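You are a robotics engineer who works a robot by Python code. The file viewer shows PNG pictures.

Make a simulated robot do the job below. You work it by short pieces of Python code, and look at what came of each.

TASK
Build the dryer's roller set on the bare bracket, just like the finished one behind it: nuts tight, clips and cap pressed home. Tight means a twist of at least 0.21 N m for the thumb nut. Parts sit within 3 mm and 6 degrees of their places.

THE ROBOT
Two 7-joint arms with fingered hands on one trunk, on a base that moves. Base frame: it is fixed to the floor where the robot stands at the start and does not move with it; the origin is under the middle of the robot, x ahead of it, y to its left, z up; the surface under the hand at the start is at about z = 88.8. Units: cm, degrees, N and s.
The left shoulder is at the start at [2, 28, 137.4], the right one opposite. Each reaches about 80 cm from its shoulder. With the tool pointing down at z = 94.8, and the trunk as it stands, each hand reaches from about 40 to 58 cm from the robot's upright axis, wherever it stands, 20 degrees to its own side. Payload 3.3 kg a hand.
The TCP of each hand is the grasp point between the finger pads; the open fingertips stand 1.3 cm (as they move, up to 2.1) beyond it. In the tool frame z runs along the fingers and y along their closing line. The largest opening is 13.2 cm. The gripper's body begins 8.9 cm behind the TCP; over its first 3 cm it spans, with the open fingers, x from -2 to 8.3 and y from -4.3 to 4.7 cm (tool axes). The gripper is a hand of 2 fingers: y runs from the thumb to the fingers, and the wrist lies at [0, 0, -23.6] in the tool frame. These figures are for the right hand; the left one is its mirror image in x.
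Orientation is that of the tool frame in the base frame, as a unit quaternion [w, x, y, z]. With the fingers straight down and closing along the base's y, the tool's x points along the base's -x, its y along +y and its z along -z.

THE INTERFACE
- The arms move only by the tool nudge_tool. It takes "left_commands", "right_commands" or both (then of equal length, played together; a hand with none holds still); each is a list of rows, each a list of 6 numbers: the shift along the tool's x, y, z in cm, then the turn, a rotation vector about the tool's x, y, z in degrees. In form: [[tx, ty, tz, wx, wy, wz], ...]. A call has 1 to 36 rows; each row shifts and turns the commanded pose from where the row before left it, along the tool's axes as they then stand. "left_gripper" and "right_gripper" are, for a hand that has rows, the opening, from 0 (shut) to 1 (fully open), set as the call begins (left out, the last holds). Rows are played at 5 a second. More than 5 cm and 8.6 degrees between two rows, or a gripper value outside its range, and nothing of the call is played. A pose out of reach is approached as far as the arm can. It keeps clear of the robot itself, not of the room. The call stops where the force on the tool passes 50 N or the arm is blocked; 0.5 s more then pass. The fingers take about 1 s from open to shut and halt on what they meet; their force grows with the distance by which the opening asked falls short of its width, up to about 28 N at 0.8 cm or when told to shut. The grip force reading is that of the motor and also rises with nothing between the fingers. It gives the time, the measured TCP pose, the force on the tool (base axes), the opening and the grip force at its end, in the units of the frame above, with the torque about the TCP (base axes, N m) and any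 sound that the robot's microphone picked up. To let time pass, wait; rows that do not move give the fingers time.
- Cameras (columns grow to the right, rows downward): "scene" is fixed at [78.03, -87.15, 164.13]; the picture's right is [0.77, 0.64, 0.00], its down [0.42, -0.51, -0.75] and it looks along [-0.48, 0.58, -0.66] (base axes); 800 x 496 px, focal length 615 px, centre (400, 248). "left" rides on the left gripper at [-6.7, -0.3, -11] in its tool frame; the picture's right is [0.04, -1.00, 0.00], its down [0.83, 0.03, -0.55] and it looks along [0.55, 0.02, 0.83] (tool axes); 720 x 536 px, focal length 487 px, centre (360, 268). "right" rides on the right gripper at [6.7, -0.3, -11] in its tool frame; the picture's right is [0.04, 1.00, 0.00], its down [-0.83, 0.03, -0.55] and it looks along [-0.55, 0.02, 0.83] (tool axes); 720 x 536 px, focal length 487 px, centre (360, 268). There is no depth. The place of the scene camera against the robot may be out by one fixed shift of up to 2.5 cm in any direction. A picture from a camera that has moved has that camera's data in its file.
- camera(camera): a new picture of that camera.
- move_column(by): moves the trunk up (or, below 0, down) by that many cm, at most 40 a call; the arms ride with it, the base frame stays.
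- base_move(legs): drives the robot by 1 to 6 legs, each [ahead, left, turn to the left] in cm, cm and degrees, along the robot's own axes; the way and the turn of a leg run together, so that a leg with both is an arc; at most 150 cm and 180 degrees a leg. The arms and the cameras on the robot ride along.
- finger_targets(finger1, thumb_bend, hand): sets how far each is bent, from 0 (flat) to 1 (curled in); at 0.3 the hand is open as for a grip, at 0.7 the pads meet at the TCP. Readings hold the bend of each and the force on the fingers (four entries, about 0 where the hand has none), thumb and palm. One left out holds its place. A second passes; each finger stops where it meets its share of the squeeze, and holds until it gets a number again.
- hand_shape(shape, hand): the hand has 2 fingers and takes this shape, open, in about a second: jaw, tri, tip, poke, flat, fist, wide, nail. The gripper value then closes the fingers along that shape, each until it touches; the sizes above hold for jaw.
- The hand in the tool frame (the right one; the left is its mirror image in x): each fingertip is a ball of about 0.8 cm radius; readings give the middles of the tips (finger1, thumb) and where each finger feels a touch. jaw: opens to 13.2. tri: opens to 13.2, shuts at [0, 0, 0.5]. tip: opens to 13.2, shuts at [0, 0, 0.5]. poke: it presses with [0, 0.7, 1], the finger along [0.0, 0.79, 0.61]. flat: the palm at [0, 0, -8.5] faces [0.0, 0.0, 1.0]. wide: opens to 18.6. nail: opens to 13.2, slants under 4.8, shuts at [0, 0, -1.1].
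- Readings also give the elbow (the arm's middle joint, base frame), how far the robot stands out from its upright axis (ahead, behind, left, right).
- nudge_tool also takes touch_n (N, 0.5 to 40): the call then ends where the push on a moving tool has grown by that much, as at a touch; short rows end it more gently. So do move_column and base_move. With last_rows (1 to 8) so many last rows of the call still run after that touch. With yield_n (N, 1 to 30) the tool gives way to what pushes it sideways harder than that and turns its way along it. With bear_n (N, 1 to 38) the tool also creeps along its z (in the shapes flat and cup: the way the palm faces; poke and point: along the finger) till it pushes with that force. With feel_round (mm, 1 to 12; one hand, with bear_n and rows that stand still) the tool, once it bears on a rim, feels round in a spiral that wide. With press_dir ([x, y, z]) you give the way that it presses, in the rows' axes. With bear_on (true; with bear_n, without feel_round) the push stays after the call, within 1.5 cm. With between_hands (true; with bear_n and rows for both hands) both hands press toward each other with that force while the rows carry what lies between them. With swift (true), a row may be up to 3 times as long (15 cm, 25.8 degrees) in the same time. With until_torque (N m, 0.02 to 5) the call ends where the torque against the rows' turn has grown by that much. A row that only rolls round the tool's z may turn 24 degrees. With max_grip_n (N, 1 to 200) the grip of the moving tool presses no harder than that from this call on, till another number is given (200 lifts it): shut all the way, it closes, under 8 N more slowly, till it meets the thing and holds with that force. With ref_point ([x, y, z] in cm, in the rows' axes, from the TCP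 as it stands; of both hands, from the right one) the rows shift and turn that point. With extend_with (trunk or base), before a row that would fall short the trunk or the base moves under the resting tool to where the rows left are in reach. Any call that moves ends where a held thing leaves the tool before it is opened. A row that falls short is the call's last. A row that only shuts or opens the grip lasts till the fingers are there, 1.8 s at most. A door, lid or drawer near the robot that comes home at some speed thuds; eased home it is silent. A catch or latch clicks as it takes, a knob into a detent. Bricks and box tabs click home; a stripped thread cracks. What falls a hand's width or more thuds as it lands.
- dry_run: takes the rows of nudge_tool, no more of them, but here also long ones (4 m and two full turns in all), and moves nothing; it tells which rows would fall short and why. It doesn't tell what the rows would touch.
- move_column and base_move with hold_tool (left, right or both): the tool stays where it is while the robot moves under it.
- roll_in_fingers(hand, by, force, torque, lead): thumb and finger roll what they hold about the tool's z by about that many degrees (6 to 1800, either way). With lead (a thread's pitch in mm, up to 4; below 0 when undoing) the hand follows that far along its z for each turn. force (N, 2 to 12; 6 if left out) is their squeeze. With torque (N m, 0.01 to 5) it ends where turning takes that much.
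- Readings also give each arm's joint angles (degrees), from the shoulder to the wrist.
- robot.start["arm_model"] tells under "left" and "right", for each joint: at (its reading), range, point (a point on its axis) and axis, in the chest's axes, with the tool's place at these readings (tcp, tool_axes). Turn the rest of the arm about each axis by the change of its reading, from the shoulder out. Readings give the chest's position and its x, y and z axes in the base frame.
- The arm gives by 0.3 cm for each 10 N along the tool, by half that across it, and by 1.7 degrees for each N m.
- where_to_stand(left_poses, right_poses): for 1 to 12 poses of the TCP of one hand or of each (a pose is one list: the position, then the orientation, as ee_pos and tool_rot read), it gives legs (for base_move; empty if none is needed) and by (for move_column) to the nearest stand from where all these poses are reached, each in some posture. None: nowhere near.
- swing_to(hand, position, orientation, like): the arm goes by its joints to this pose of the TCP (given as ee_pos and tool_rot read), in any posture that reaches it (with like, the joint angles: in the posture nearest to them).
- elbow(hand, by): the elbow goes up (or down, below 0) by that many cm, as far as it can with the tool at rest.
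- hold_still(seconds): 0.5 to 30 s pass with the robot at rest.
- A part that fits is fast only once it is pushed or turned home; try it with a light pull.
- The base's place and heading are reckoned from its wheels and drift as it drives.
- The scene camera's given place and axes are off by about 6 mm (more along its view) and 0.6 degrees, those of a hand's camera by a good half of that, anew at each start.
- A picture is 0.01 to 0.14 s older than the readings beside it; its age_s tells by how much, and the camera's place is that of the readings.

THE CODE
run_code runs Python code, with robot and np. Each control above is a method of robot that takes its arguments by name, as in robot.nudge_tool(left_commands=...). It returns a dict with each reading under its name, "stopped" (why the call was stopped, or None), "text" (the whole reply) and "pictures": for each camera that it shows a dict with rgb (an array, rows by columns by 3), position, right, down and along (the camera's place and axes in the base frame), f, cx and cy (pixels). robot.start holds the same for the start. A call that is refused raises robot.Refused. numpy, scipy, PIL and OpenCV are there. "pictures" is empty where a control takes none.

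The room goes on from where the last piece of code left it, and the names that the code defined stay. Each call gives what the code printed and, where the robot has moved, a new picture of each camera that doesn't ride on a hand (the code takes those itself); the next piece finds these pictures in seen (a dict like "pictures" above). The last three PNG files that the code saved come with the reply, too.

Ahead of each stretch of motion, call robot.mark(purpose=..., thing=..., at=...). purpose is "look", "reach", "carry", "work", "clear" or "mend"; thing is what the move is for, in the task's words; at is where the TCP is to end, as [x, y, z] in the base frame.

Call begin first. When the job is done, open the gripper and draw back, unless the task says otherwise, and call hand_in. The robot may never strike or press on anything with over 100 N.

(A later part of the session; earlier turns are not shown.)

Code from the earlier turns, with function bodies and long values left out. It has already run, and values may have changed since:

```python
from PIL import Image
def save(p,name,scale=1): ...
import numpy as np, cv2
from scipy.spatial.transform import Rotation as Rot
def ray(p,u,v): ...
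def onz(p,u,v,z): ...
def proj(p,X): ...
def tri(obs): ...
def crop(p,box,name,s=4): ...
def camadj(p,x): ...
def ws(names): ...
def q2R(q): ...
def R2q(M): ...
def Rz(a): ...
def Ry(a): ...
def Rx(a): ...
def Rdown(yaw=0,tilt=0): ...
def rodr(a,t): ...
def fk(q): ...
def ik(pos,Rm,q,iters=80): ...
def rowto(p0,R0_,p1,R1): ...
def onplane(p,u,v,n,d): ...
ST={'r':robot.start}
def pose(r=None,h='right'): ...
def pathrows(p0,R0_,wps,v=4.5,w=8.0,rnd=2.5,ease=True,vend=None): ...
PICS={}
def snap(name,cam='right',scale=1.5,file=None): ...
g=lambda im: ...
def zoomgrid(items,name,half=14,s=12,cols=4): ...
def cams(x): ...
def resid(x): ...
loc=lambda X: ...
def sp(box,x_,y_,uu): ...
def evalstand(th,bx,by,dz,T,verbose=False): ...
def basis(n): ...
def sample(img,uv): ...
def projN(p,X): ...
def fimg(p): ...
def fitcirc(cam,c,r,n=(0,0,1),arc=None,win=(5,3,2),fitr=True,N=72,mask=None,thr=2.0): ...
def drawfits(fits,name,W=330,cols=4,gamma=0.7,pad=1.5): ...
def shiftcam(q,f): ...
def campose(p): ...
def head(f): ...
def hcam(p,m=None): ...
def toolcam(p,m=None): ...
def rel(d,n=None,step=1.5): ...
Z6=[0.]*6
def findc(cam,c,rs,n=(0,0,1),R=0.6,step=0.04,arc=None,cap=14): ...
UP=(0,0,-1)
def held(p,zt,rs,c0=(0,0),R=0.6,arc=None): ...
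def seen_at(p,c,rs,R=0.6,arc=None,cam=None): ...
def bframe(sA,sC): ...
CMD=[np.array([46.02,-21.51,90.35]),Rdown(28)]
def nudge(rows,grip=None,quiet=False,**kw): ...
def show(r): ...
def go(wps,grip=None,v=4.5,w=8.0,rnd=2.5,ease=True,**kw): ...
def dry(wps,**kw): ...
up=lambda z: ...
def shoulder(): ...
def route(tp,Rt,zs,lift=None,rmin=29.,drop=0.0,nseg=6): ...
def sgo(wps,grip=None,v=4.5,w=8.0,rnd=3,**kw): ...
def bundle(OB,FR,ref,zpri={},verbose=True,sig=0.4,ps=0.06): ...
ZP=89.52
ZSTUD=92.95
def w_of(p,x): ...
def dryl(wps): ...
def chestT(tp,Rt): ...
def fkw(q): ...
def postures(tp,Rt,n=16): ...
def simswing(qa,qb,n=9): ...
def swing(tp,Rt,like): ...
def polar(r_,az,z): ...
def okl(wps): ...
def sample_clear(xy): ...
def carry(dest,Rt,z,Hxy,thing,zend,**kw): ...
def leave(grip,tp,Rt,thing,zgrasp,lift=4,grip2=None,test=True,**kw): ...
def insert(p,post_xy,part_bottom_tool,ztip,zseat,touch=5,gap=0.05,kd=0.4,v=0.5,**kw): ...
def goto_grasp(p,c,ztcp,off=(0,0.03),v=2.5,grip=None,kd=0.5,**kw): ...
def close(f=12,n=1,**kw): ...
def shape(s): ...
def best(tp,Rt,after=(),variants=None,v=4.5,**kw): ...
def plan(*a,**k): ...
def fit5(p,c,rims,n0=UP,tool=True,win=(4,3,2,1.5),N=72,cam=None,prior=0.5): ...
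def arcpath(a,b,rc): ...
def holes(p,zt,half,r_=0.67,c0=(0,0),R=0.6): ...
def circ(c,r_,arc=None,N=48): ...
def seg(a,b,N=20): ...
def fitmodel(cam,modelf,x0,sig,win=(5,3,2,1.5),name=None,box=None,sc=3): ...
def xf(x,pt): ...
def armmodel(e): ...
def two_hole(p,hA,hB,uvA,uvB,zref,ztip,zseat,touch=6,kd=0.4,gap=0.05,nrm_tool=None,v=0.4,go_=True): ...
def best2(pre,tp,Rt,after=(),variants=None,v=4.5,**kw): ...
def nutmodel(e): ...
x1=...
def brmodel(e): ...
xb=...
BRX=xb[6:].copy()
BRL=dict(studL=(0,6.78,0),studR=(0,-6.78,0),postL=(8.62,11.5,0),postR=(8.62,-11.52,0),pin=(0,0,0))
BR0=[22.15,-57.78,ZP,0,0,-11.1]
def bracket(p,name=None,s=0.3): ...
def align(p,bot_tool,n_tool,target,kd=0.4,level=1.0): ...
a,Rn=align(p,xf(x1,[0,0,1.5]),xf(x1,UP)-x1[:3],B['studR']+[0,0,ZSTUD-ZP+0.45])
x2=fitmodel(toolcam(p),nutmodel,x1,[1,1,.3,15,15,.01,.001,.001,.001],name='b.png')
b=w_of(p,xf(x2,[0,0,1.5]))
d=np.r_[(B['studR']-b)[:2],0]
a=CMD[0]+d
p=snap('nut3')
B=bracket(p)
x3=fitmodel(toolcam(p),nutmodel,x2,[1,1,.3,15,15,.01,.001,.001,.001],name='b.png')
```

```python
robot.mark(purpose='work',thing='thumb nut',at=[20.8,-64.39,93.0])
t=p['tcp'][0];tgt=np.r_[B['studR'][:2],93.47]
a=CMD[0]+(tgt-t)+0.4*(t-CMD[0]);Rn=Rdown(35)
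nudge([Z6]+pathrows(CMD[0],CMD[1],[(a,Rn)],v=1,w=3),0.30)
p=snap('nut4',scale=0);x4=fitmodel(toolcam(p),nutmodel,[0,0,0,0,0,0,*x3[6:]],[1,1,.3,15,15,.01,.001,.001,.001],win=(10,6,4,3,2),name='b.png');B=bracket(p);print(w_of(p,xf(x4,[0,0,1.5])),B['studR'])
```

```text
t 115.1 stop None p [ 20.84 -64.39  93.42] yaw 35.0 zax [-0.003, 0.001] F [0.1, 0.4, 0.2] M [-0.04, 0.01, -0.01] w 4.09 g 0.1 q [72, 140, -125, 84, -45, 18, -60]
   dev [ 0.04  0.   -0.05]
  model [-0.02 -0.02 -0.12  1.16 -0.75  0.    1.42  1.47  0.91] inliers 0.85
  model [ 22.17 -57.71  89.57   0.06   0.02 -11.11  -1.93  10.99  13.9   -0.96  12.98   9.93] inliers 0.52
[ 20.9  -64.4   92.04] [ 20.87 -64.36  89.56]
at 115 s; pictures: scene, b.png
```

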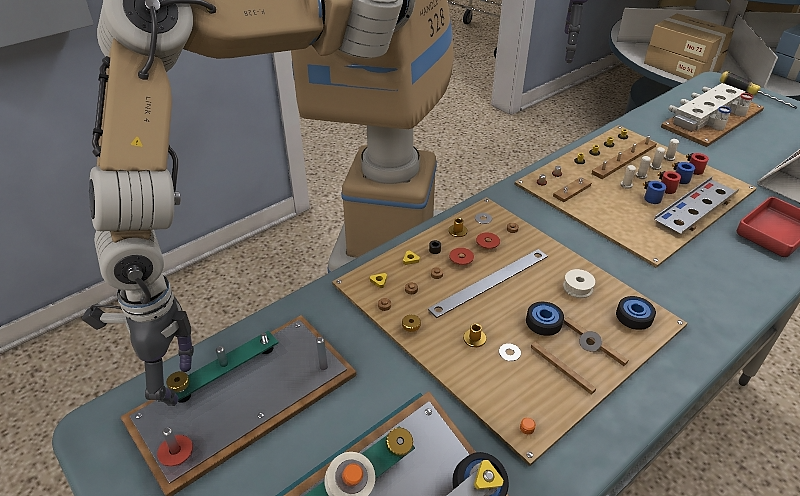

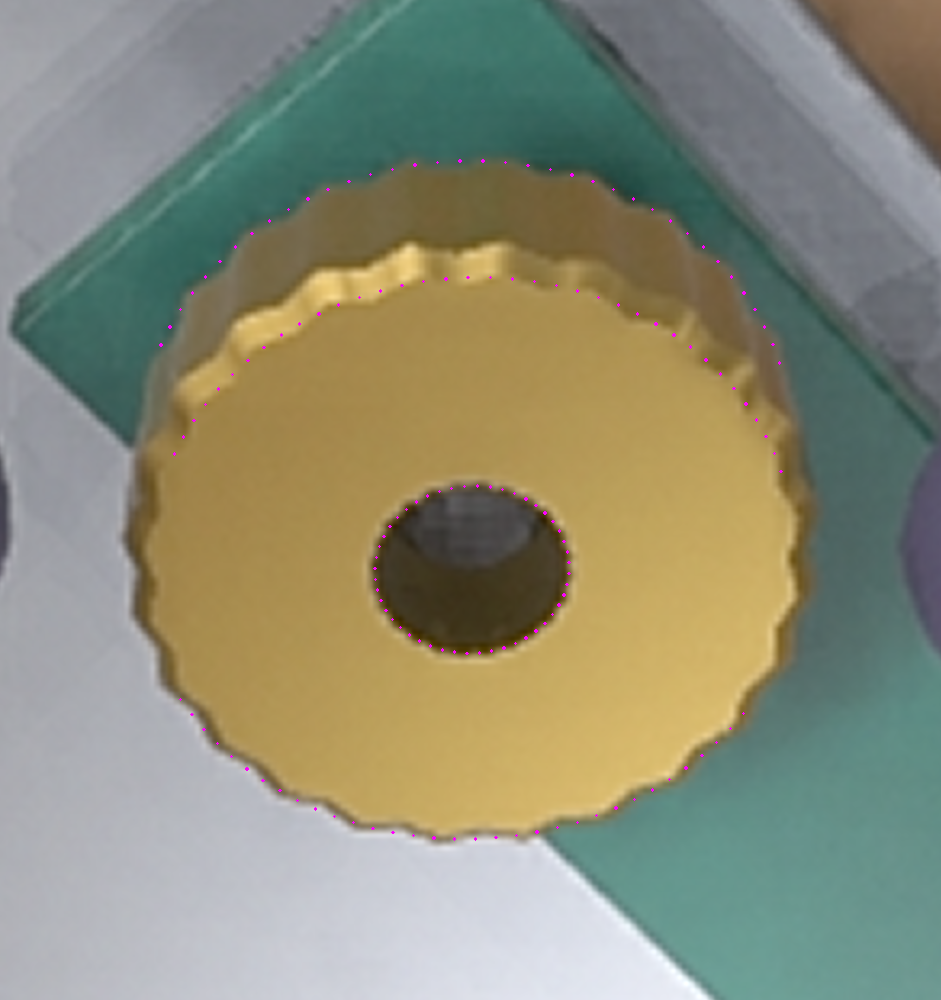

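```python
def roll(**kw):
    r=robot.roll_in_fingers(hand='right',**kw);ST['r']=r;show(r);print([k for k in r if not k.startswith(('left','right'))]);CMD[0],CMD[1]=pose(r);return r
r=roll(by=1800,lead=1.25,torque=0.3,force=6)
p=snap('nut5');x5=fitmodel(toolcam(p),nutmodel,[0,0,0,0,0,0,*x3[6:]],[1,1,.3,15,15,.01,.001,.001,.001],win=(10,6,4,3,2),name='b.png');B=bracket(p);print(w_of(p,xf(x5,[0,0,1.5])),B['studR'])
```

```text
t 169.5 stop the arm has no room for the strokes p [ 20.77 -64.74  92.92] yaw 136.3 zax [0.003, 0.018] F [0.8, 0.0, 1.5] M [0.02, -0.05, 0.02] w 2.35 g 6.7 q [104, 147, -100, 67, -84, -9, 173]
   >> fingers rolled: 448.0 | strokes: 9 | stopped: the arm has no room for the strokes
['stopped', 'text', 'time', 'trunk travel left (down, up)', 'robot x, y, heading', 'stands out', 'chest position', 'chest axes', 'fingers rolled', 'strokes', 'pictures']
  model [  0.31  -0.24  -0.73 -14.4  -12.79   0.     1.42   1.47   0.91] inliers 0.34
  model [ 21.99 -57.64  89.54   0.     0.   -11.07  -1.93  10.99  13.9   -0.96  12.98   9.93] inliers 0.22
[ 20.67 -64.8   92.24] [ 20.69 -64.29  89.54]
at 170 s; pictures: scene, nut5.png, b.png
```

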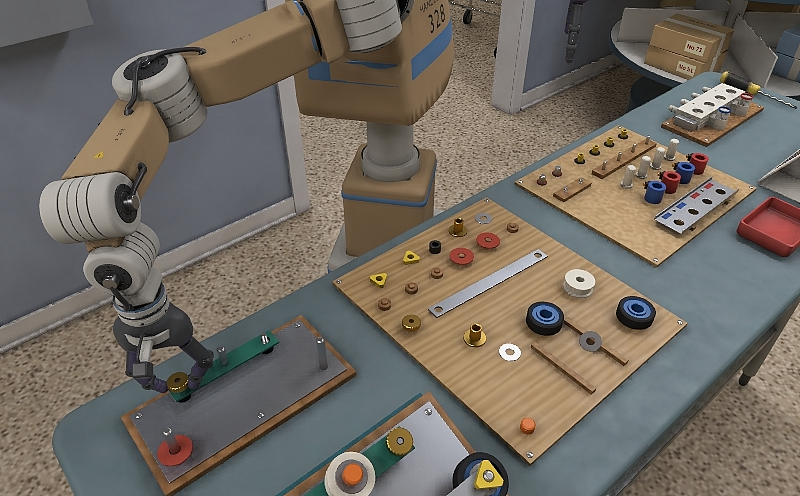

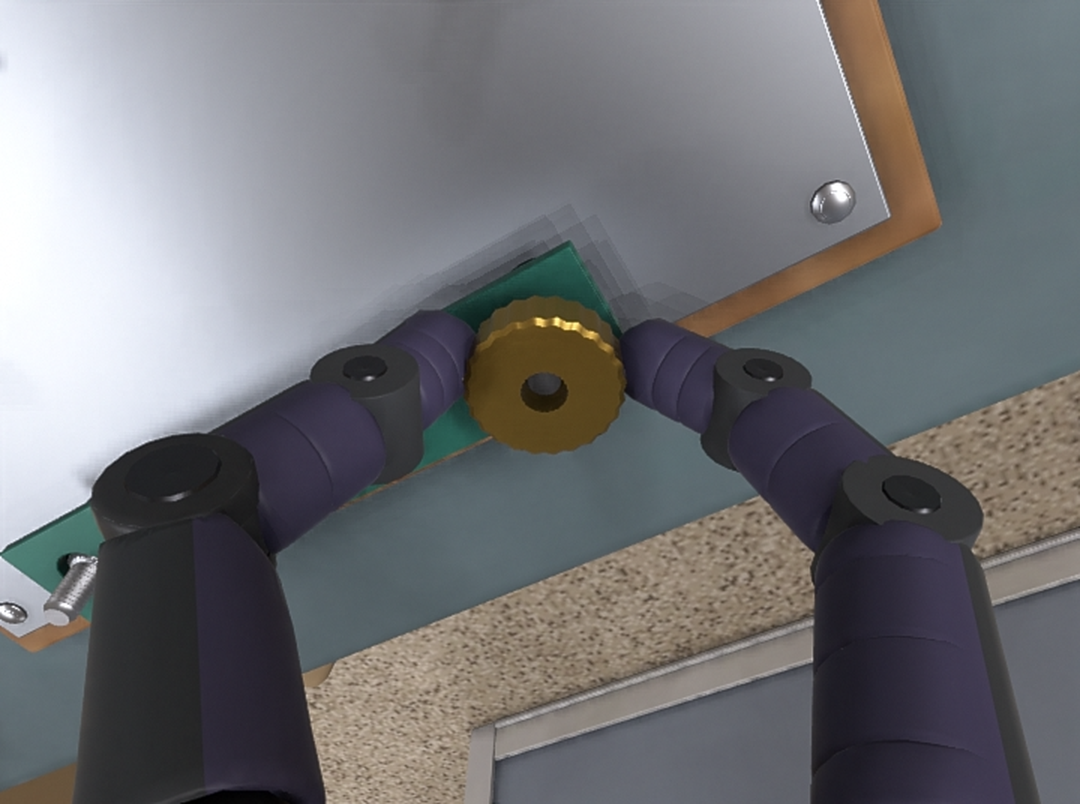

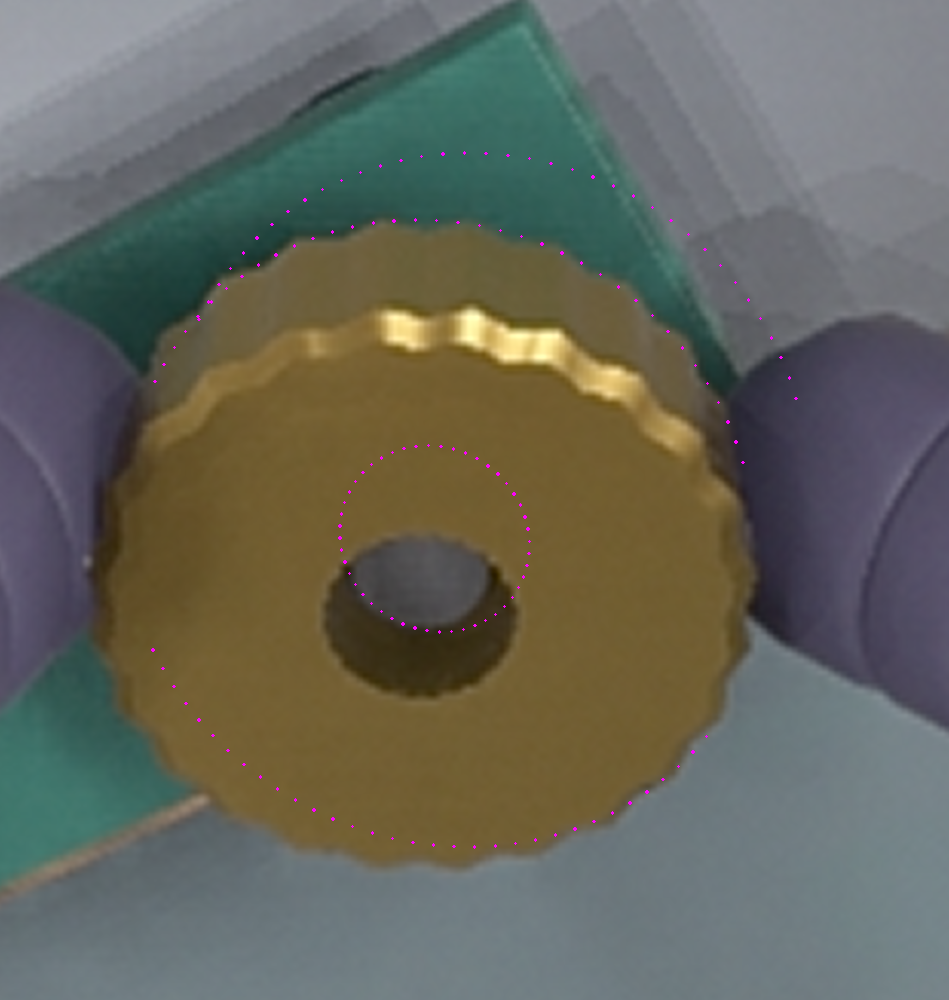

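```python
print(ST['r']['text'][-1500:])
def nutfit(p,z=0,name=None):
    tc=toolcam(p);c=findc(tc,[0,0,z],[0.41,(1.42,0,(180,60))],n=UP,R=0.8)
    return fitmodel(tc,nutmodel,[*c,0,0,0,1.42,1.47,0.91],[1,1,.5,3,3,.01,.001,.001,.001],win=(5,4,3,2,1.5),name=name)
x5=nutfit(p,-0.5,'b.png');B=bracket(p,name='a.png');print(w_of(p,xf(x5,[0,0,0])),B['studR'])
def studdepth(p,x):
    tc=toolcam(p);best_=[]
    for dz in np.arange(-0.1,0.9,0.05):
        F=fitcirc(tc,xf(x,[0,0,dz]),0.31,n=UP,arc=(180,60),win=(1.5,),fitr=False);best_.append((round(dz,2),round(float(np.linalg.norm(F['c']-xf(x,[0,0,dz]))),3),F['n']))
    return best_
out=Image.new('RGB',(1500,750))
for i,(k,x_) in enumerate((('nut4',x4),('nut5',x5))):
    uv=proj(toolcam(PICS[k]),x_[:3]);print(k,uv,[proj(toolcam(PICS[k]),xf(x_,[-0.31,0,dz]))[1].round(1) for dz in(0,.2,.4,.6,.8)])
    out.paste(Image.fromarray((255*(PICS[k]['rgb']/255.)**0.5).astype(np.uint8)).transform((750,750),Image.EXTENT,(uv[0]-25,uv[1]-25,uv[0]+25,uv[1]+25),Image.BICUBIC),(750*i,0))
out.save('c.png')
```

```text
time: 169.5
left_ee_pos: [26.81, 33.55, 111.8]
left_tool_rot: [-0.001, -0.243, 0.97, 0.001]
left_force: [-0.4, -0.3, -0.1]
left_wrist_torque: [0.01, 0.02, 0.02]
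left_width: 13.18
left_grasp_force: 0.0
left_shape: jaw
left_bend: [0.3, 0.3]
left_finger forces: [0.0, 0.0, 0.1, 0.1, 0.0, 0.0]
left_fingertips: [[0.0, 7.37, 0.48], [-0.01, -7.48, 0.5]]
left_joint angles: [113.8, 25.1, -98.2, 112.3, -83.7, 20.5, -93.2]
left_elbow: [10.99, 47.47, 143.27]
right_ee_pos: [20.77, -64.74, 92.92]
right_tool_rot: [-0.009, 0.928, -0.372, -0.002]
right_force: [0.8, 0.0, 1.5]
right_wrist_torque: [0.02, -0.05, 0.02]
right_width: 2.35
right_grasp_force: 6.7
right_shape: tip
right_bend: [0.64, 0.62]
right_finger forces: [5.6, 0.1, 0.0, 0.0, 8.3, 0.1]
right_fingertips: [[0.01, 1.76, 0.6], [0.04, -2.34, 0.49]]
right_touch: [[-0.2, 1.49, 1.02], [0.03, -1.77, 0.7]]
right_joint angles: [104.0, 146.8, -100.3, 67.4, -83.7, -8.7, 172.9]
right_elbow: [8.78, -49.28, 126.91]
trunk travel left (down, up): [-60.6, 15.5]
robot x, y, heading: [4.59, 1.08, 27.9]
stands out: [43.7, 29.9, 43.4, 74.7]
chest position: [5.05, 1.09, 132.34]
chest axes: [[0.8826, 0.4701, -0.0055], [-0.4701, 0.8826, 0.0014], [0.0055, 0.0013, 1.0]]
fingers rolled: 448.0
strokes: 9
stopped: the arm has no room for the strokes
  model [-0.28 -0.28 -0.45 -1.05  0.19  0.    1.42  1.47  0.91] inliers 0.88
  model [ 21.99 -57.64  89.54   0.     0.   -11.07  -1.93  10.99  13.9   -0.96  12.98   9.93] inliers 0.22
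[ 20.76 -64.36  93.38] [ 20.69 -64.29  89.54]
nut4 [372.81 247.73] [np.float64(257.4), np.float64(253.6), np.float64(250.0), np.float64(246.4), np.float64(242.9)]
nut5 [362.84 261.93] [np.float64(271.4), np.float64(267.4), np.float64(263.4), np.float64(259.5), np.float64(255.7)]
at 170 s; pictures: b.png, a.png, c.png
```

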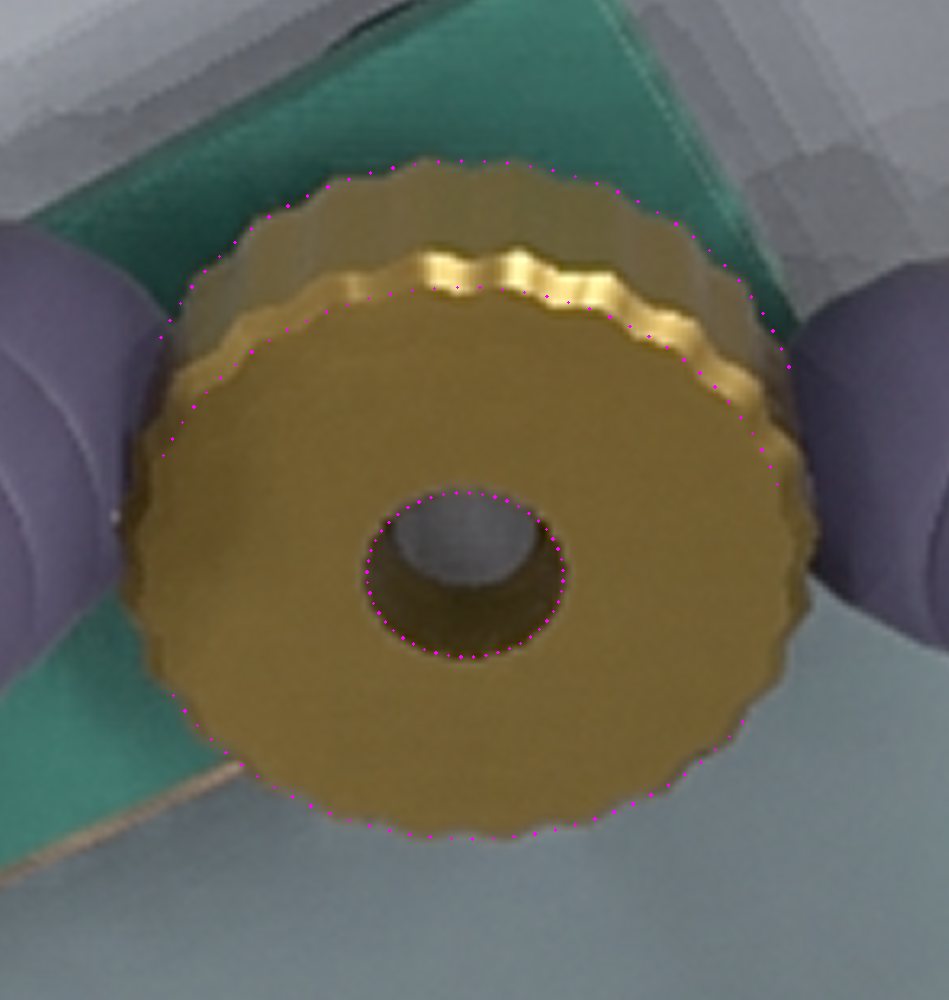

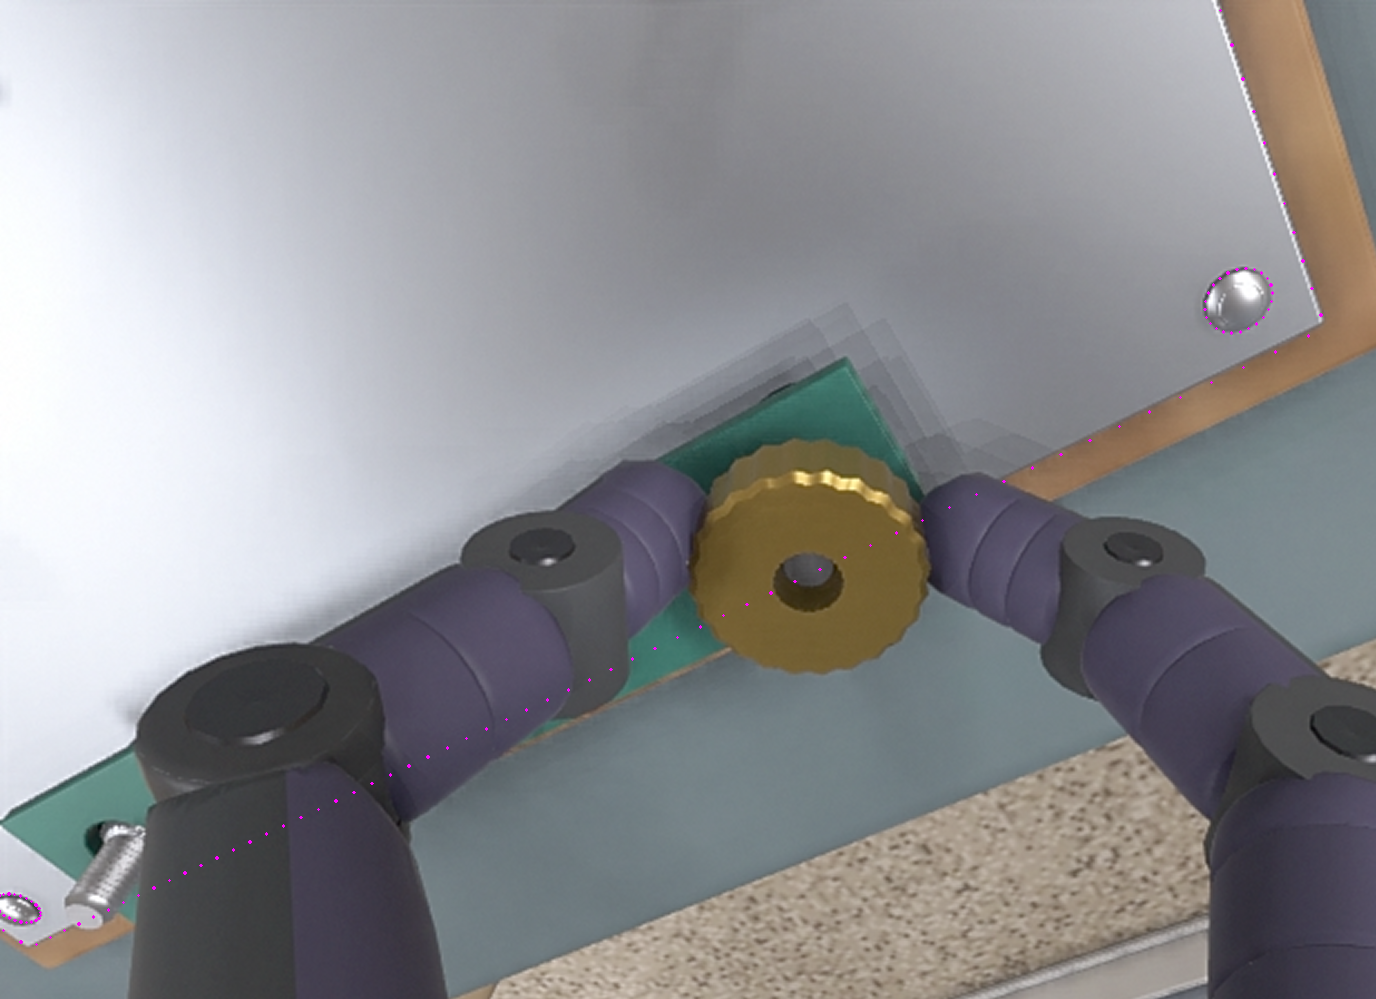

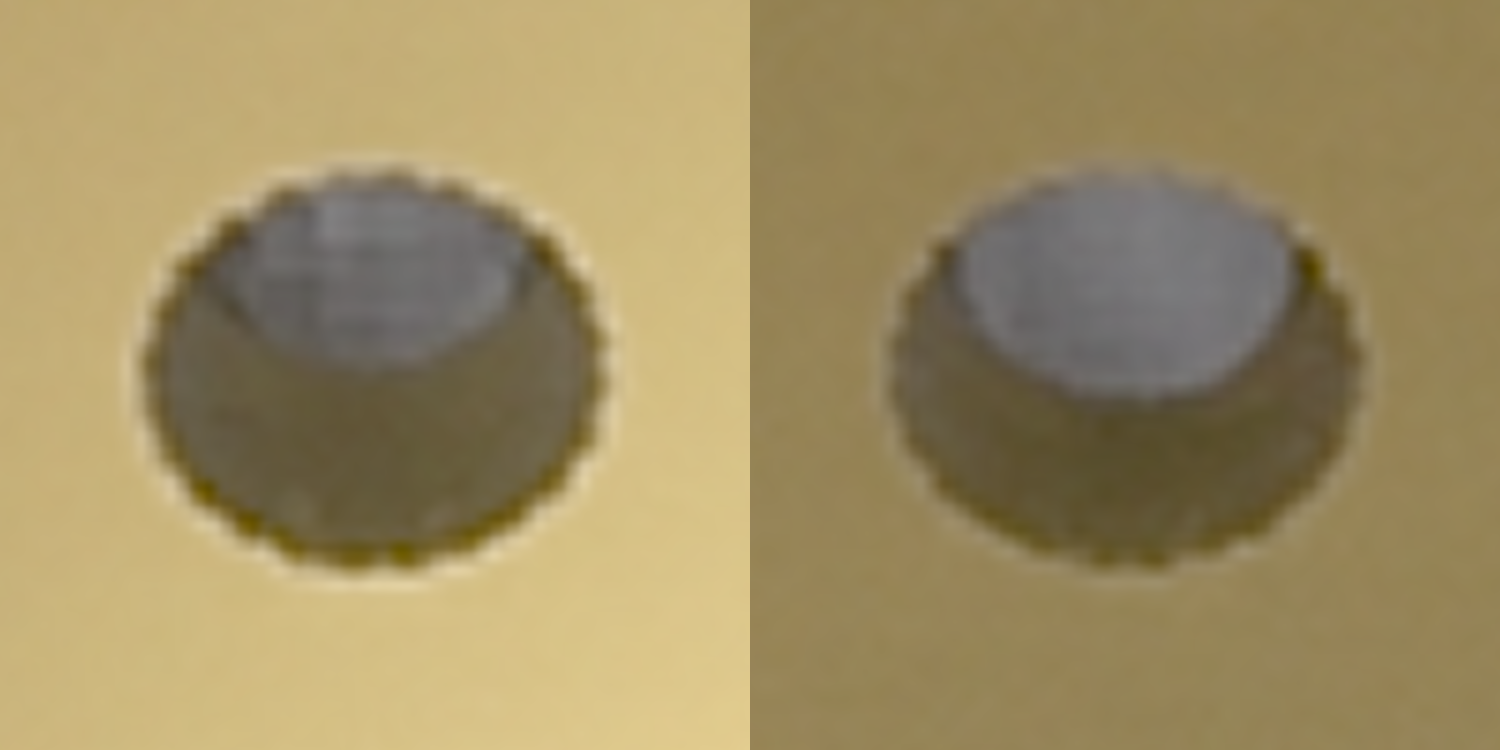

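```python
tc=toolcam(p)
for u,v,xx in((362,368,1.0),(763,370,1.0),(172,478,1.2),(912,493,1.2)): print(onplane(tc,u/1.5,v/1.5,np.array([1.,0,0]),xx))
def yawof(Rm): return np.degrees(np.arctan2(-Rm[0,1],Rm[1,1]))
def turnrows(total,tp=None,rate=24.,first=None):
    """turn about the vertical by total degrees (clockwise from above > 0) while moving to tp and levelling"""
    p0,R0_=CMD;tp=p0 if tp is None else np.array(tp,float);y0=yawof(R0_)
    N=int(np.ceil(abs(total)/rate+0.9));w_=np.ones(N);w_[0]=0.55;w_[-1]=0.55;s=np.cumsum(w_)/w_.sum()
    tilt=Rot.from_matrix(Rdown(y0).T@R0_).as_rotvec();rows=[];pp,Rp=p0,R0_
    lev=np.linalg.norm(tilt)>0.002
    if lev or np.linalg.norm((tp-p0)[:2])>0.01:
        pn=np.r_[tp[:2],p0[2]];Rn=Rdown(y0);rows.append(rowto(pp,Rp,pn,Rn));pp,Rp=pn,Rn
    dz=(tp[2]-pp[2])
    for a in np.diff(np.r_[0,s]): rows.append([0,0,float(-dz*a),0,0,float(total*a)])
    return [[float(a) for a in w_] for w_ in rows]
AXR=np.array([20.80,-64.36])
rows=turnrows(-295,np.r_[AXR,93.38])
print(len(rows),robot.dry_run(right_commands=rows+[[0,0,0,0,0,24]]*12)['text'])
```

```text
[ 1.   -3.11 -1.91]
[ 1.    3.14 -1.52]
[ 1.2  -4.7  -4.85]
[ 1.2   4.14 -4.65]
15 right hand would fall short: row 1 (row 1: joint 2, 5, 7 at its end (1 is at the shoulder); short by 0.4 cm and 1.0 degrees; another posture of the arm reaches the last pose; with extend_with the robot looks for a place from which the rows are in reach)
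right fingertips at the last pose, as now bent (base frame): [[19.6, -65.8, 92.9], [22.0, -62.5, 93.0]]
at 170 s; pictures: scene
```

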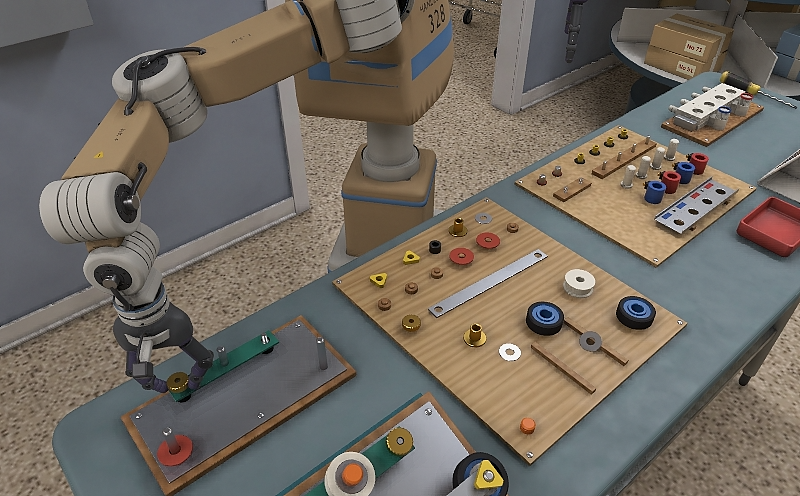

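```python
p0,R0_=CMD;y0=yawof(R0_)
pre_=pathrows(p0,R0_,[(p0*0.7+0.3*np.r_[AXR,93.38],Rot.from_euler('z',8,degrees=True).as_matrix()@R0_),(np.r_[AXR,93.38],Rdown(y0+22))],v=1,w=8,rnd=0.01,ease=False)
rows=pre_+[[0,0,0,0,0,-23.5]]*13+[[0,0,0,0,0,-10]]
t=robot.dry_run(right_commands=rows+[[0,0,0,0,0,24]]*12)['text'];print(len(rows),t)
if t.startswith('every'):
    nudge([Z6]+rows,0.28)
    p=snap('n',scale=0);x5=nutfit(p,0.0,'b.png');print(w_of(p,x5[:3]))
```

```text
17 every row is in reach
right fingertips at the last pose, as now bent (base frame): [[20.8, -66.1, 92.8], [20.4, -62.0, 92.9]]
t 174.2 stop None p [ 20.54 -64.3   93.54] yaw 113.8 zax [-0.003, -0.001] F [-0.4, 0.1, -0.7] M [-0.01, 0.01, 0.01] w 3.62 g 0.1 q [45, 121, -147, 88, 8, 24, -109]
   dev [-0.26  0.06  0.16]
  model [-0.01 -0.04 -0.03 -0.37 -0.35 -0.    1.42  1.47  0.91] inliers 0.94
[ 20.57 -64.27  93.57]
at 174 s; pictures: scene, b.png
```

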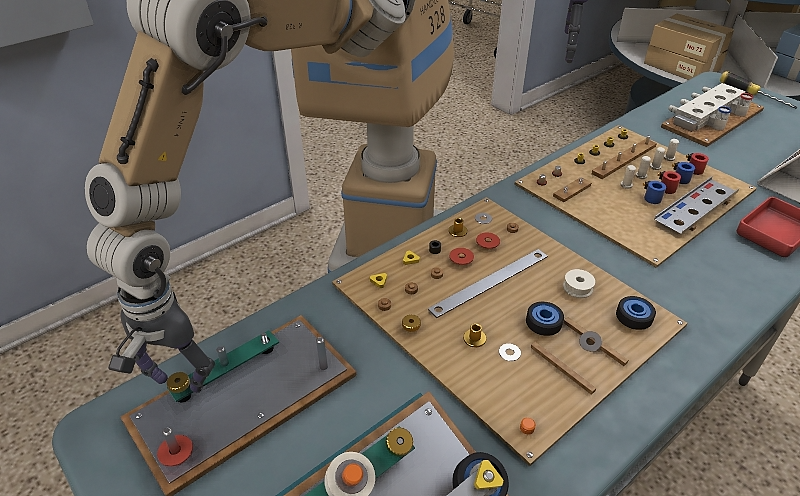

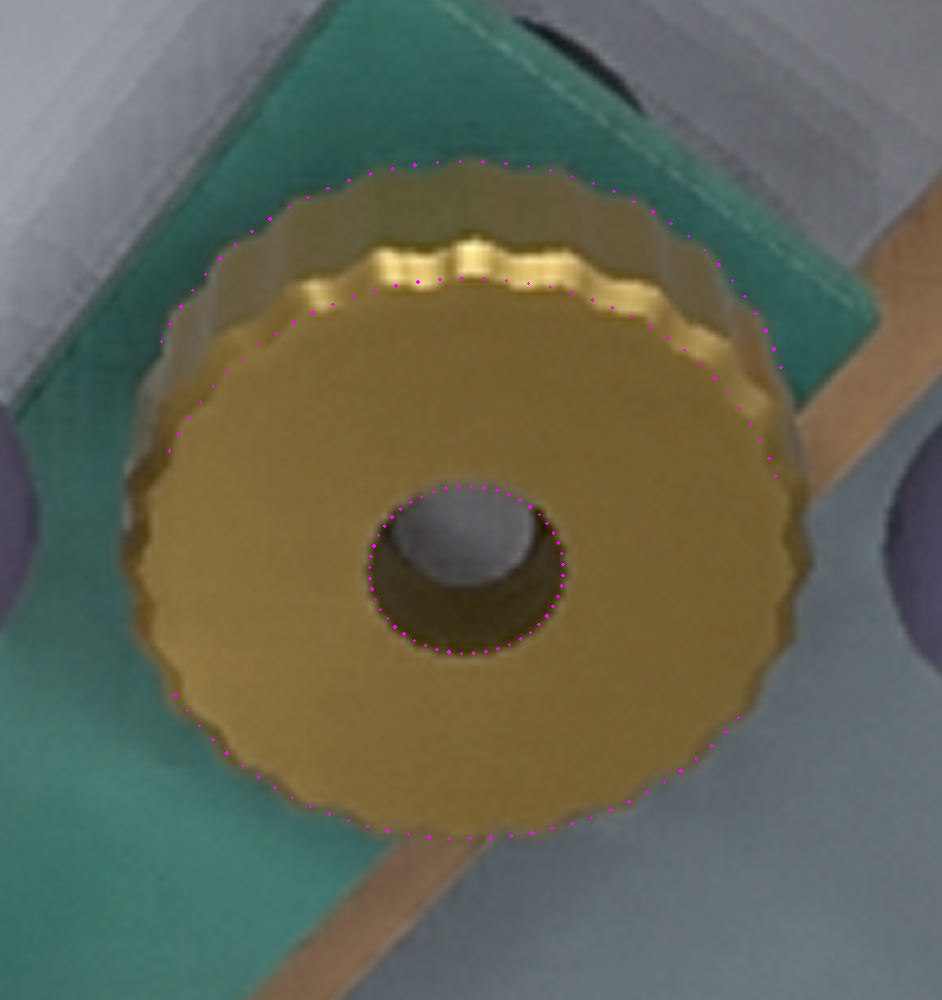

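```python
def rollrows(total,dz=0.,rate=24.):
    N=int(np.ceil(abs(total)/rate+0.9));w_=np.ones(N);w_[0]=0.55;w_[-1]=0.55;w_/=w_.sum()
    return [[0,0,float(dz*a),0,0,float(total*a)] for a in w_]
def chk(rows):
    t=robot.dry_run(right_commands=rows)['text'].split('\n')[0]
    if not t.startswith('every'): raise RuntimeError(t)
def stroke(total,f=10,tq=0.15,rate=24.):
    rows=rollrows(total,0.125*total/360,rate);chk(rows)
    close(f);return nudge(rows,until_torque=tq)
def back(total,fix=None):
    rows=rollrows(-total)
    if fix is not None and np.linalg.norm(fix)>0.08: rows=[list(fix)+[0,0,-6]]+rollrows(-total+6)
    chk(rows);return nudge([Z6]+rows,0.28)
r=stroke(290)
p=snap('n',scale=0);x5=nutfit(p,0.0,'b.png');print(w_of(p,x5[:3]))
def borezoom(p,x_,name):
    uv=proj(toolcam(p),x_[:3]);print('depth scale (y px in zoom):',{dz:round(375+15*(proj(toolcam(p),xf(x_,[-0.31,0,dz]))[1]-uv[1])) for dz in(0,.1,.2,.3,.4,.6)})
    Image.fromarray((255*(p['rgb']/255.)**0.5).astype(np.uint8)).transform((750,750),Image.EXTENT,(uv[0]-25,uv[1]-25,uv[0]+25,uv[1]+25),Image.BICUBIC).save(name)
borezoom(p,x5,'c.png')
```

```text
t 175.4 stop None p [ 20.51 -64.31  93.49] yaw 113.6 zax [-0.002, -0.003] F [-0.4, -0.2, -0.9] M [-0.04, 0.04, -0.02] w 2.41 g 10.3 q [45, 121, -147, 88, 8, 24, -108]
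   dev [-0.22  0.03  0.07]
   tips [[-0.01, 1.9, 0.46], [-0.03, -2.13, 0.5]] [9.9, 0.0, 0.0, 0.0, 9.3, 0.0]
t 178.4 stop None p [ 20.45 -64.3   93.36] yaw -176.4 zax [-0.002, -0.002] F [0.2, -2.6, 0.1] M [-0.04, 0.02, 0.05] w 2.23 g 10.1 q [90, 145, -115, 77, -66, 5, 138]
   dev [-0.23  0.04  0.02]
  model [-0.03  0.04 -0.05  0.24 -0.48 -0.    1.42  1.47  0.91] inliers 0.88
[ 20.42 -64.34  93.41]
depth scale (y px in zoom): {0: 519, 0.1: 491, 0.2: 463, 0.3: 435, 0.4: 408, 0.6: 354}
at 178 s; pictures: scene, b.png, c.png
```

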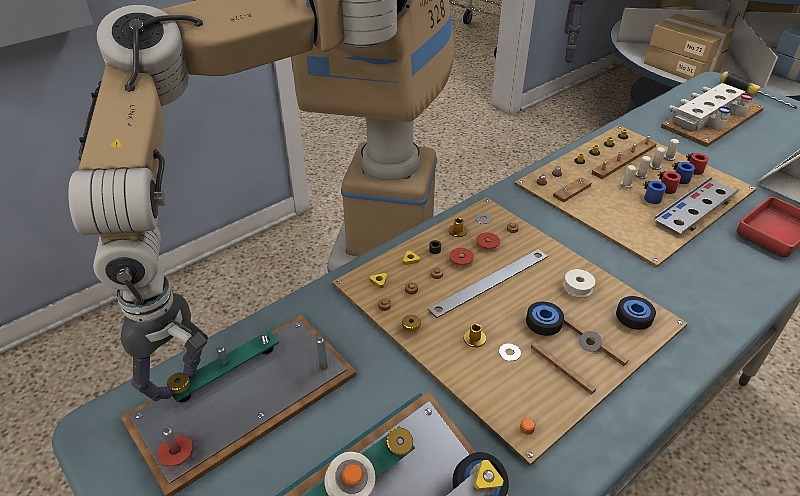

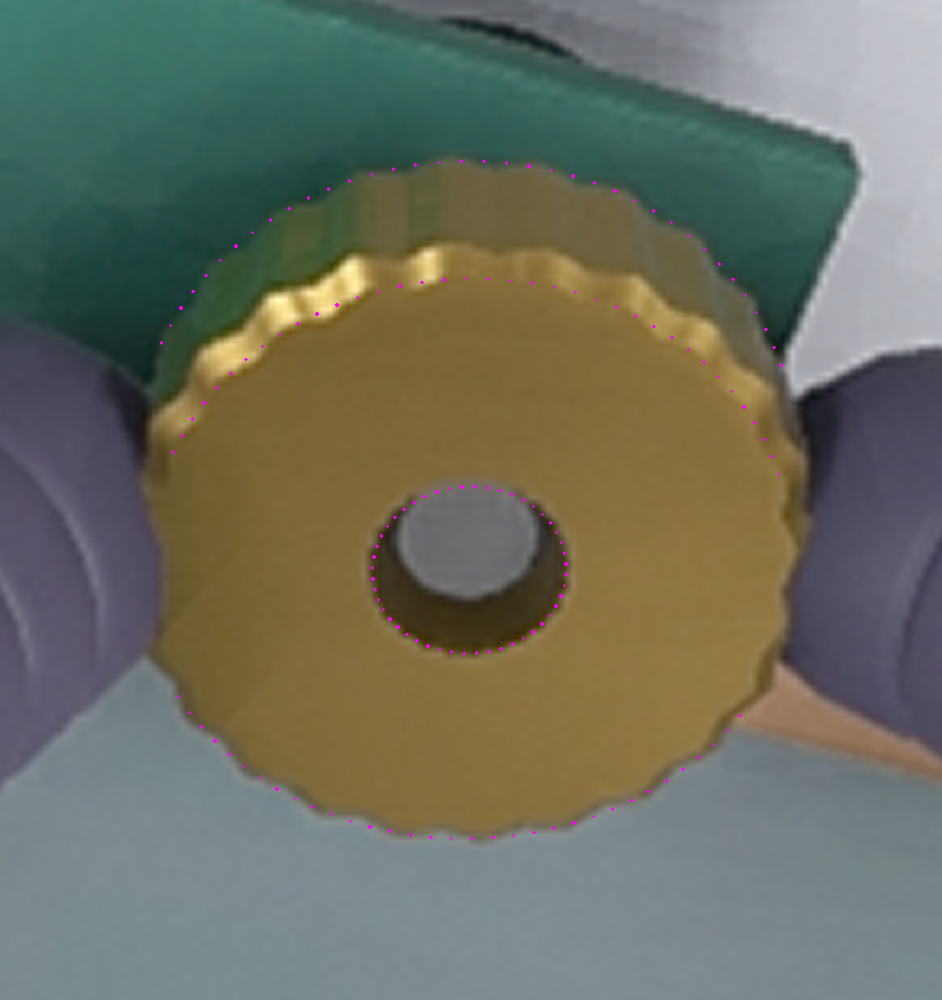

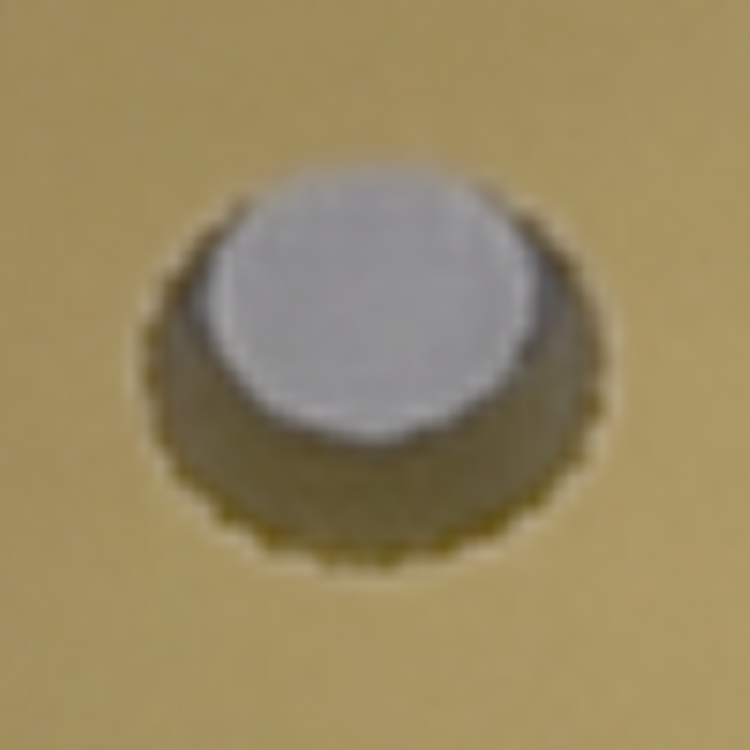

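```python
for i in range(3):
    back(290)
    p=snap('n',scale=0);x5=nutfit(p,0.0)
    if np.linalg.norm(x5[:2])>0.3: print('off centre');break
    r=stroke(290)
    if r['stopped']: break
p=snap('n',scale=1.5);x5=nutfit(p,0.0);print(w_of(p,x5[:3]));borezoom(p,x5,'c.png')
```

```text
t 182.3 stop None p [ 20.7  -64.36  93.31] yaw 114.1 zax [-0.001, 0.003] F [0.8, -0.1, 0.4] M [0.01, 0.0, 0.01] w 3.72 g 0.0 q [54, 125, -144, 86, -5, 24, -116]
   dev [ 0.08 -0.03 -0.03]
  model [-0.06  0.01  0.02 -0.67 -0.29  0.    1.42  1.47  0.91] inliers 0.87
t 183.4 stop None p [ 20.66 -64.32  93.29] yaw 113.8 zax [-0.001, 0.003] F [0.9, 0.5, 0.4] M [-0.02, 0.05, 0.02] w 2.65 g 9.9 q [54, 125, -145, 86, -5, 24, -116]
   dev [ 0.02  0.02 -0.04]
   tips [[0.03, 2.12, 0.44], [0.01, -2.02, 0.35]] [7.8, 0.0, 0.1, 0.0, 8.2, 0.1]
t 186.4 stop None p [ 20.65 -64.31  93.24] yaw -176.6 zax [0.002, 0.006] F [2.4, -1.1, 0.7] M [-0.01, 0.02, 0.05] w 2.56 g 10.2 q [92, 145, -114, 76, -68, 4, 137]
   dev [0.   0.02 0.02]
t 190.2 stop None p [ 20.59 -64.33  93.23] yaw 113.8 zax [-0.003, 0.007] F [-0.2, 0.0, -0.7] M [0.01, 0.03, 0.0] w 3.81 g 0.1 q [55, 125, -145, 86, -5, 24, -116]
   dev [-0.06 -0.    0.  ]
  model [-0.01 -0.05 -0.03 -0.35  0.47 -0.    1.42  1.47  0.91] inliers 0.88
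t 191.2 stop None p [ 20.57 -64.34  93.22] yaw 113.4 zax [0.003, 0.005] F [-0.3, 0.8, 0.2] M [0.0, -0.01, 0.02] w 2.75 g 9.9 q [55, 125, -145, 86, -5, 24, -116]
   dev [-0.06 -0.01 -0.01]
   tips [[0.04, 2.02, 0.52], [0.05, -2.11, 0.41]] [6.8, 0.0, 0.1, 0.1, 6.9, 0.0]
t 194.4 stop None p [ 20.73 -64.43  93.11] yaw -176.7 zax [-0.004, 0.002] F [2.3, 0.8, 0.1] M [-0.03, -0.01, 0.04] w 2.67 g 10.4 q [89, 144, -117, 77, -64, 7, 139]
   dev [ 0.11 -0.1  -0.02]
t 198.3 stop None p [ 20.69 -64.38  93.11] yaw 114.1 zax [-0.004, 0.0] F [-0.4, 0.8, -0.7] M [-0.03, -0.01, 0.01] w 3.83 g 0.0 q [56, 126, -144, 86, -8, 23, -118]
   dev [ 0.04 -0.03 -0.01]
  model [-0.01 -0.07 -0.05 -0.65 -0.47  0.    1.42  1.47  0.91] inliers 0.96
t 199.5 stop None p [ 20.71 -64.39  93.07] yaw 113.8 zax [-0.004, 0.001] F [1.0, 0.4, -0.7] M [0.0, -0.03, 0.02] w 2.71 g 9.9 q [56, 126, -144, 86, -8, 23, -117]
   dev [ 0.05 -0.03 -0.05]
   tips [[-0.05, 1.96, 0.51], [-0.02, -2.04, 0.31]] [8.3, 0.1, 0.0, 0.0, 8.3, 0.0]
t 202.6 stop None p [ 20.77 -64.38  93.02] yaw -176.6 zax [0.008, 0.002] F [4.3, -1.9, 1.4] M [-0.02, -0.06, 0.04] w 2.53 g 10.2 q [89, 145, -116, 78, -64, 6, 139]
   dev [ 0.1  -0.01  0.01]
  model [-0.2   0.03 -0.09  0.1  -0.82 -0.    1.42  1.47  0.91] inliers 0.94
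[ 20.57 -64.43  93.11]
depth scale (y px in zoom): {0: 518, 0.1: 490, 0.2: 461, 0.3: 433, 0.4: 406, 0.6: 352}
at 203 s; pictures: scene, n.png, c.png
```

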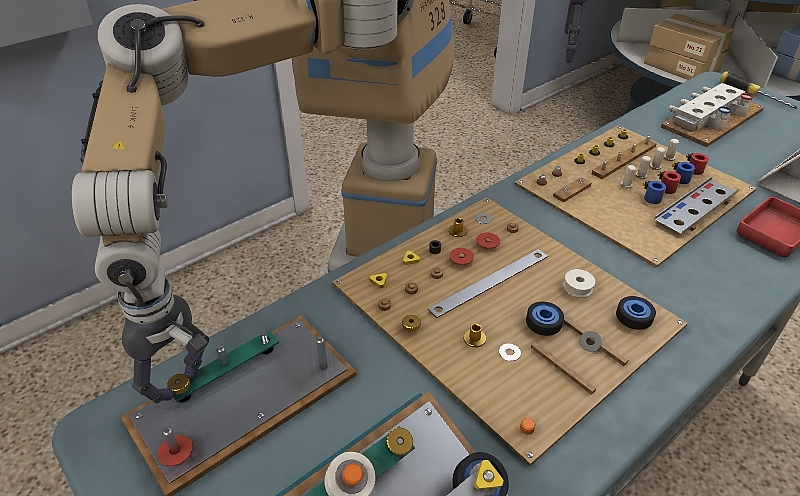

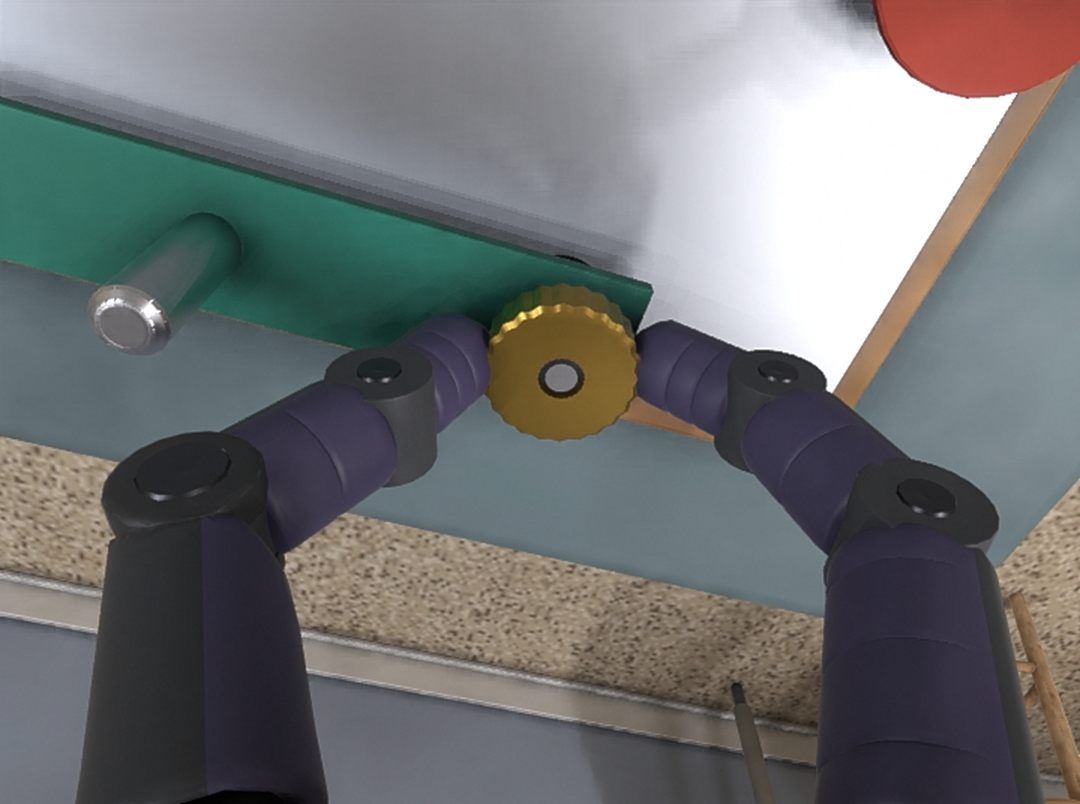

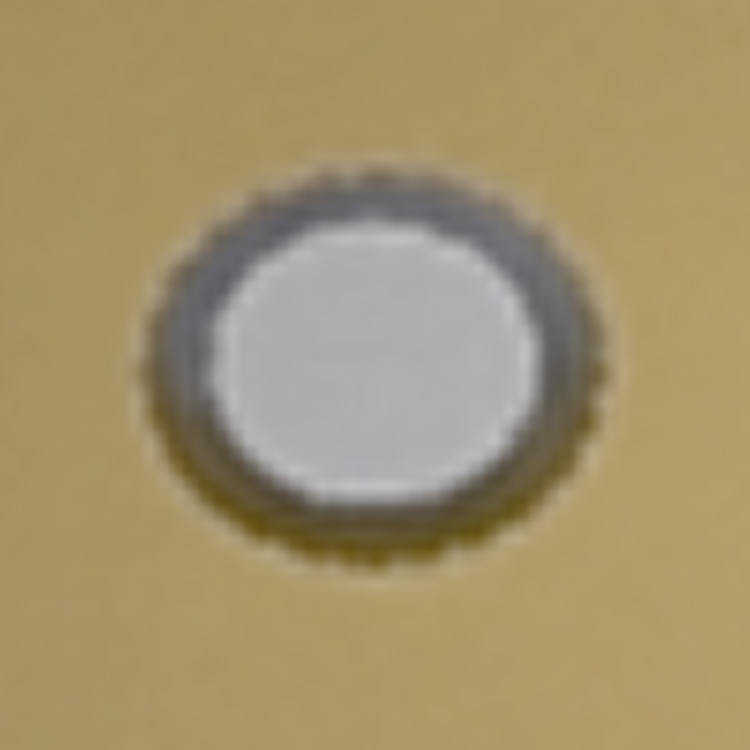

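```python
back(240)
p=snap('n',scale=0);x5=nutfit(p,0.0)
close(22)
rows=[[0,0,0.003,0,0,7]]*34;chk(rows)
r=nudge(rows,until_torque=0.27)
p=snap('n',scale=1.5);x5=nutfit(p,0.0);print(w_of(p,x5[:3]));borezoom(p,x5,'c.png')
```

```text
t 206.9 stop None p [ 20.67 -64.24  92.93] yaw 63.9 zax [-0.004, 0.002] F [0.2, -0.6, -0.4] M [0.01, -0.03, 0.01] w 3.8 g 0.0 q [54, 125, -145, 86, -4, 23, -66]
   dev [-0.02  0.13 -0.08]
  model [-0.03 -0.16 -0.02  0.62  0.08  0.    1.42  1.47  0.91] inliers 0.86
t 208.2 stop None p [ 20.71 -64.29  92.93] yaw 63.3 zax [-0.004, 0.002] F [-0.3, -0.5, -0.3] M [-0.03, 0.02, -0.04] w 2.56 g 22.0 q [54, 125, -145, 86, -4, 23, -65]
   dev [ 0.02  0.05 -0.06]
   tips [[-0.08, 1.78, 0.44], [0.0, -2.09, 0.43]] [19.5, 0.0, 0.1, 0.0, 19.4, 0.1]
t 210.6 stop stopped in row 6 (right hand): the torque grew by the amount asked; the commanded pose is now the measured one p [ 20.77 -64.32  92.97] yaw 29.4 zax [-0.001, -0.002] F [0.8, 1.6, 0.0] M [0.04, -0.01, 0.2] w 2.57 g 21.8 q [59, 129, -141, 86, -14, 23, -37]
   >> stopped in row 6 (right hand): the torque grew by the amount asked; the commanded pose is now the measured one
   dev [0.08 0.01 0.1 ]
  model [-0.11 -0.11 -0.1   0.91 -0.67  0.    1.42  1.47  0.91] inliers 0.90
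[ 20.92 -64.36  93.07]
depth scale (y px in zoom): {0: 519, 0.1: 490, 0.2: 462, 0.3: 434, 0.4: 407, 0.6: 352}
at 211 s; pictures: scene, n.png, c.png
```

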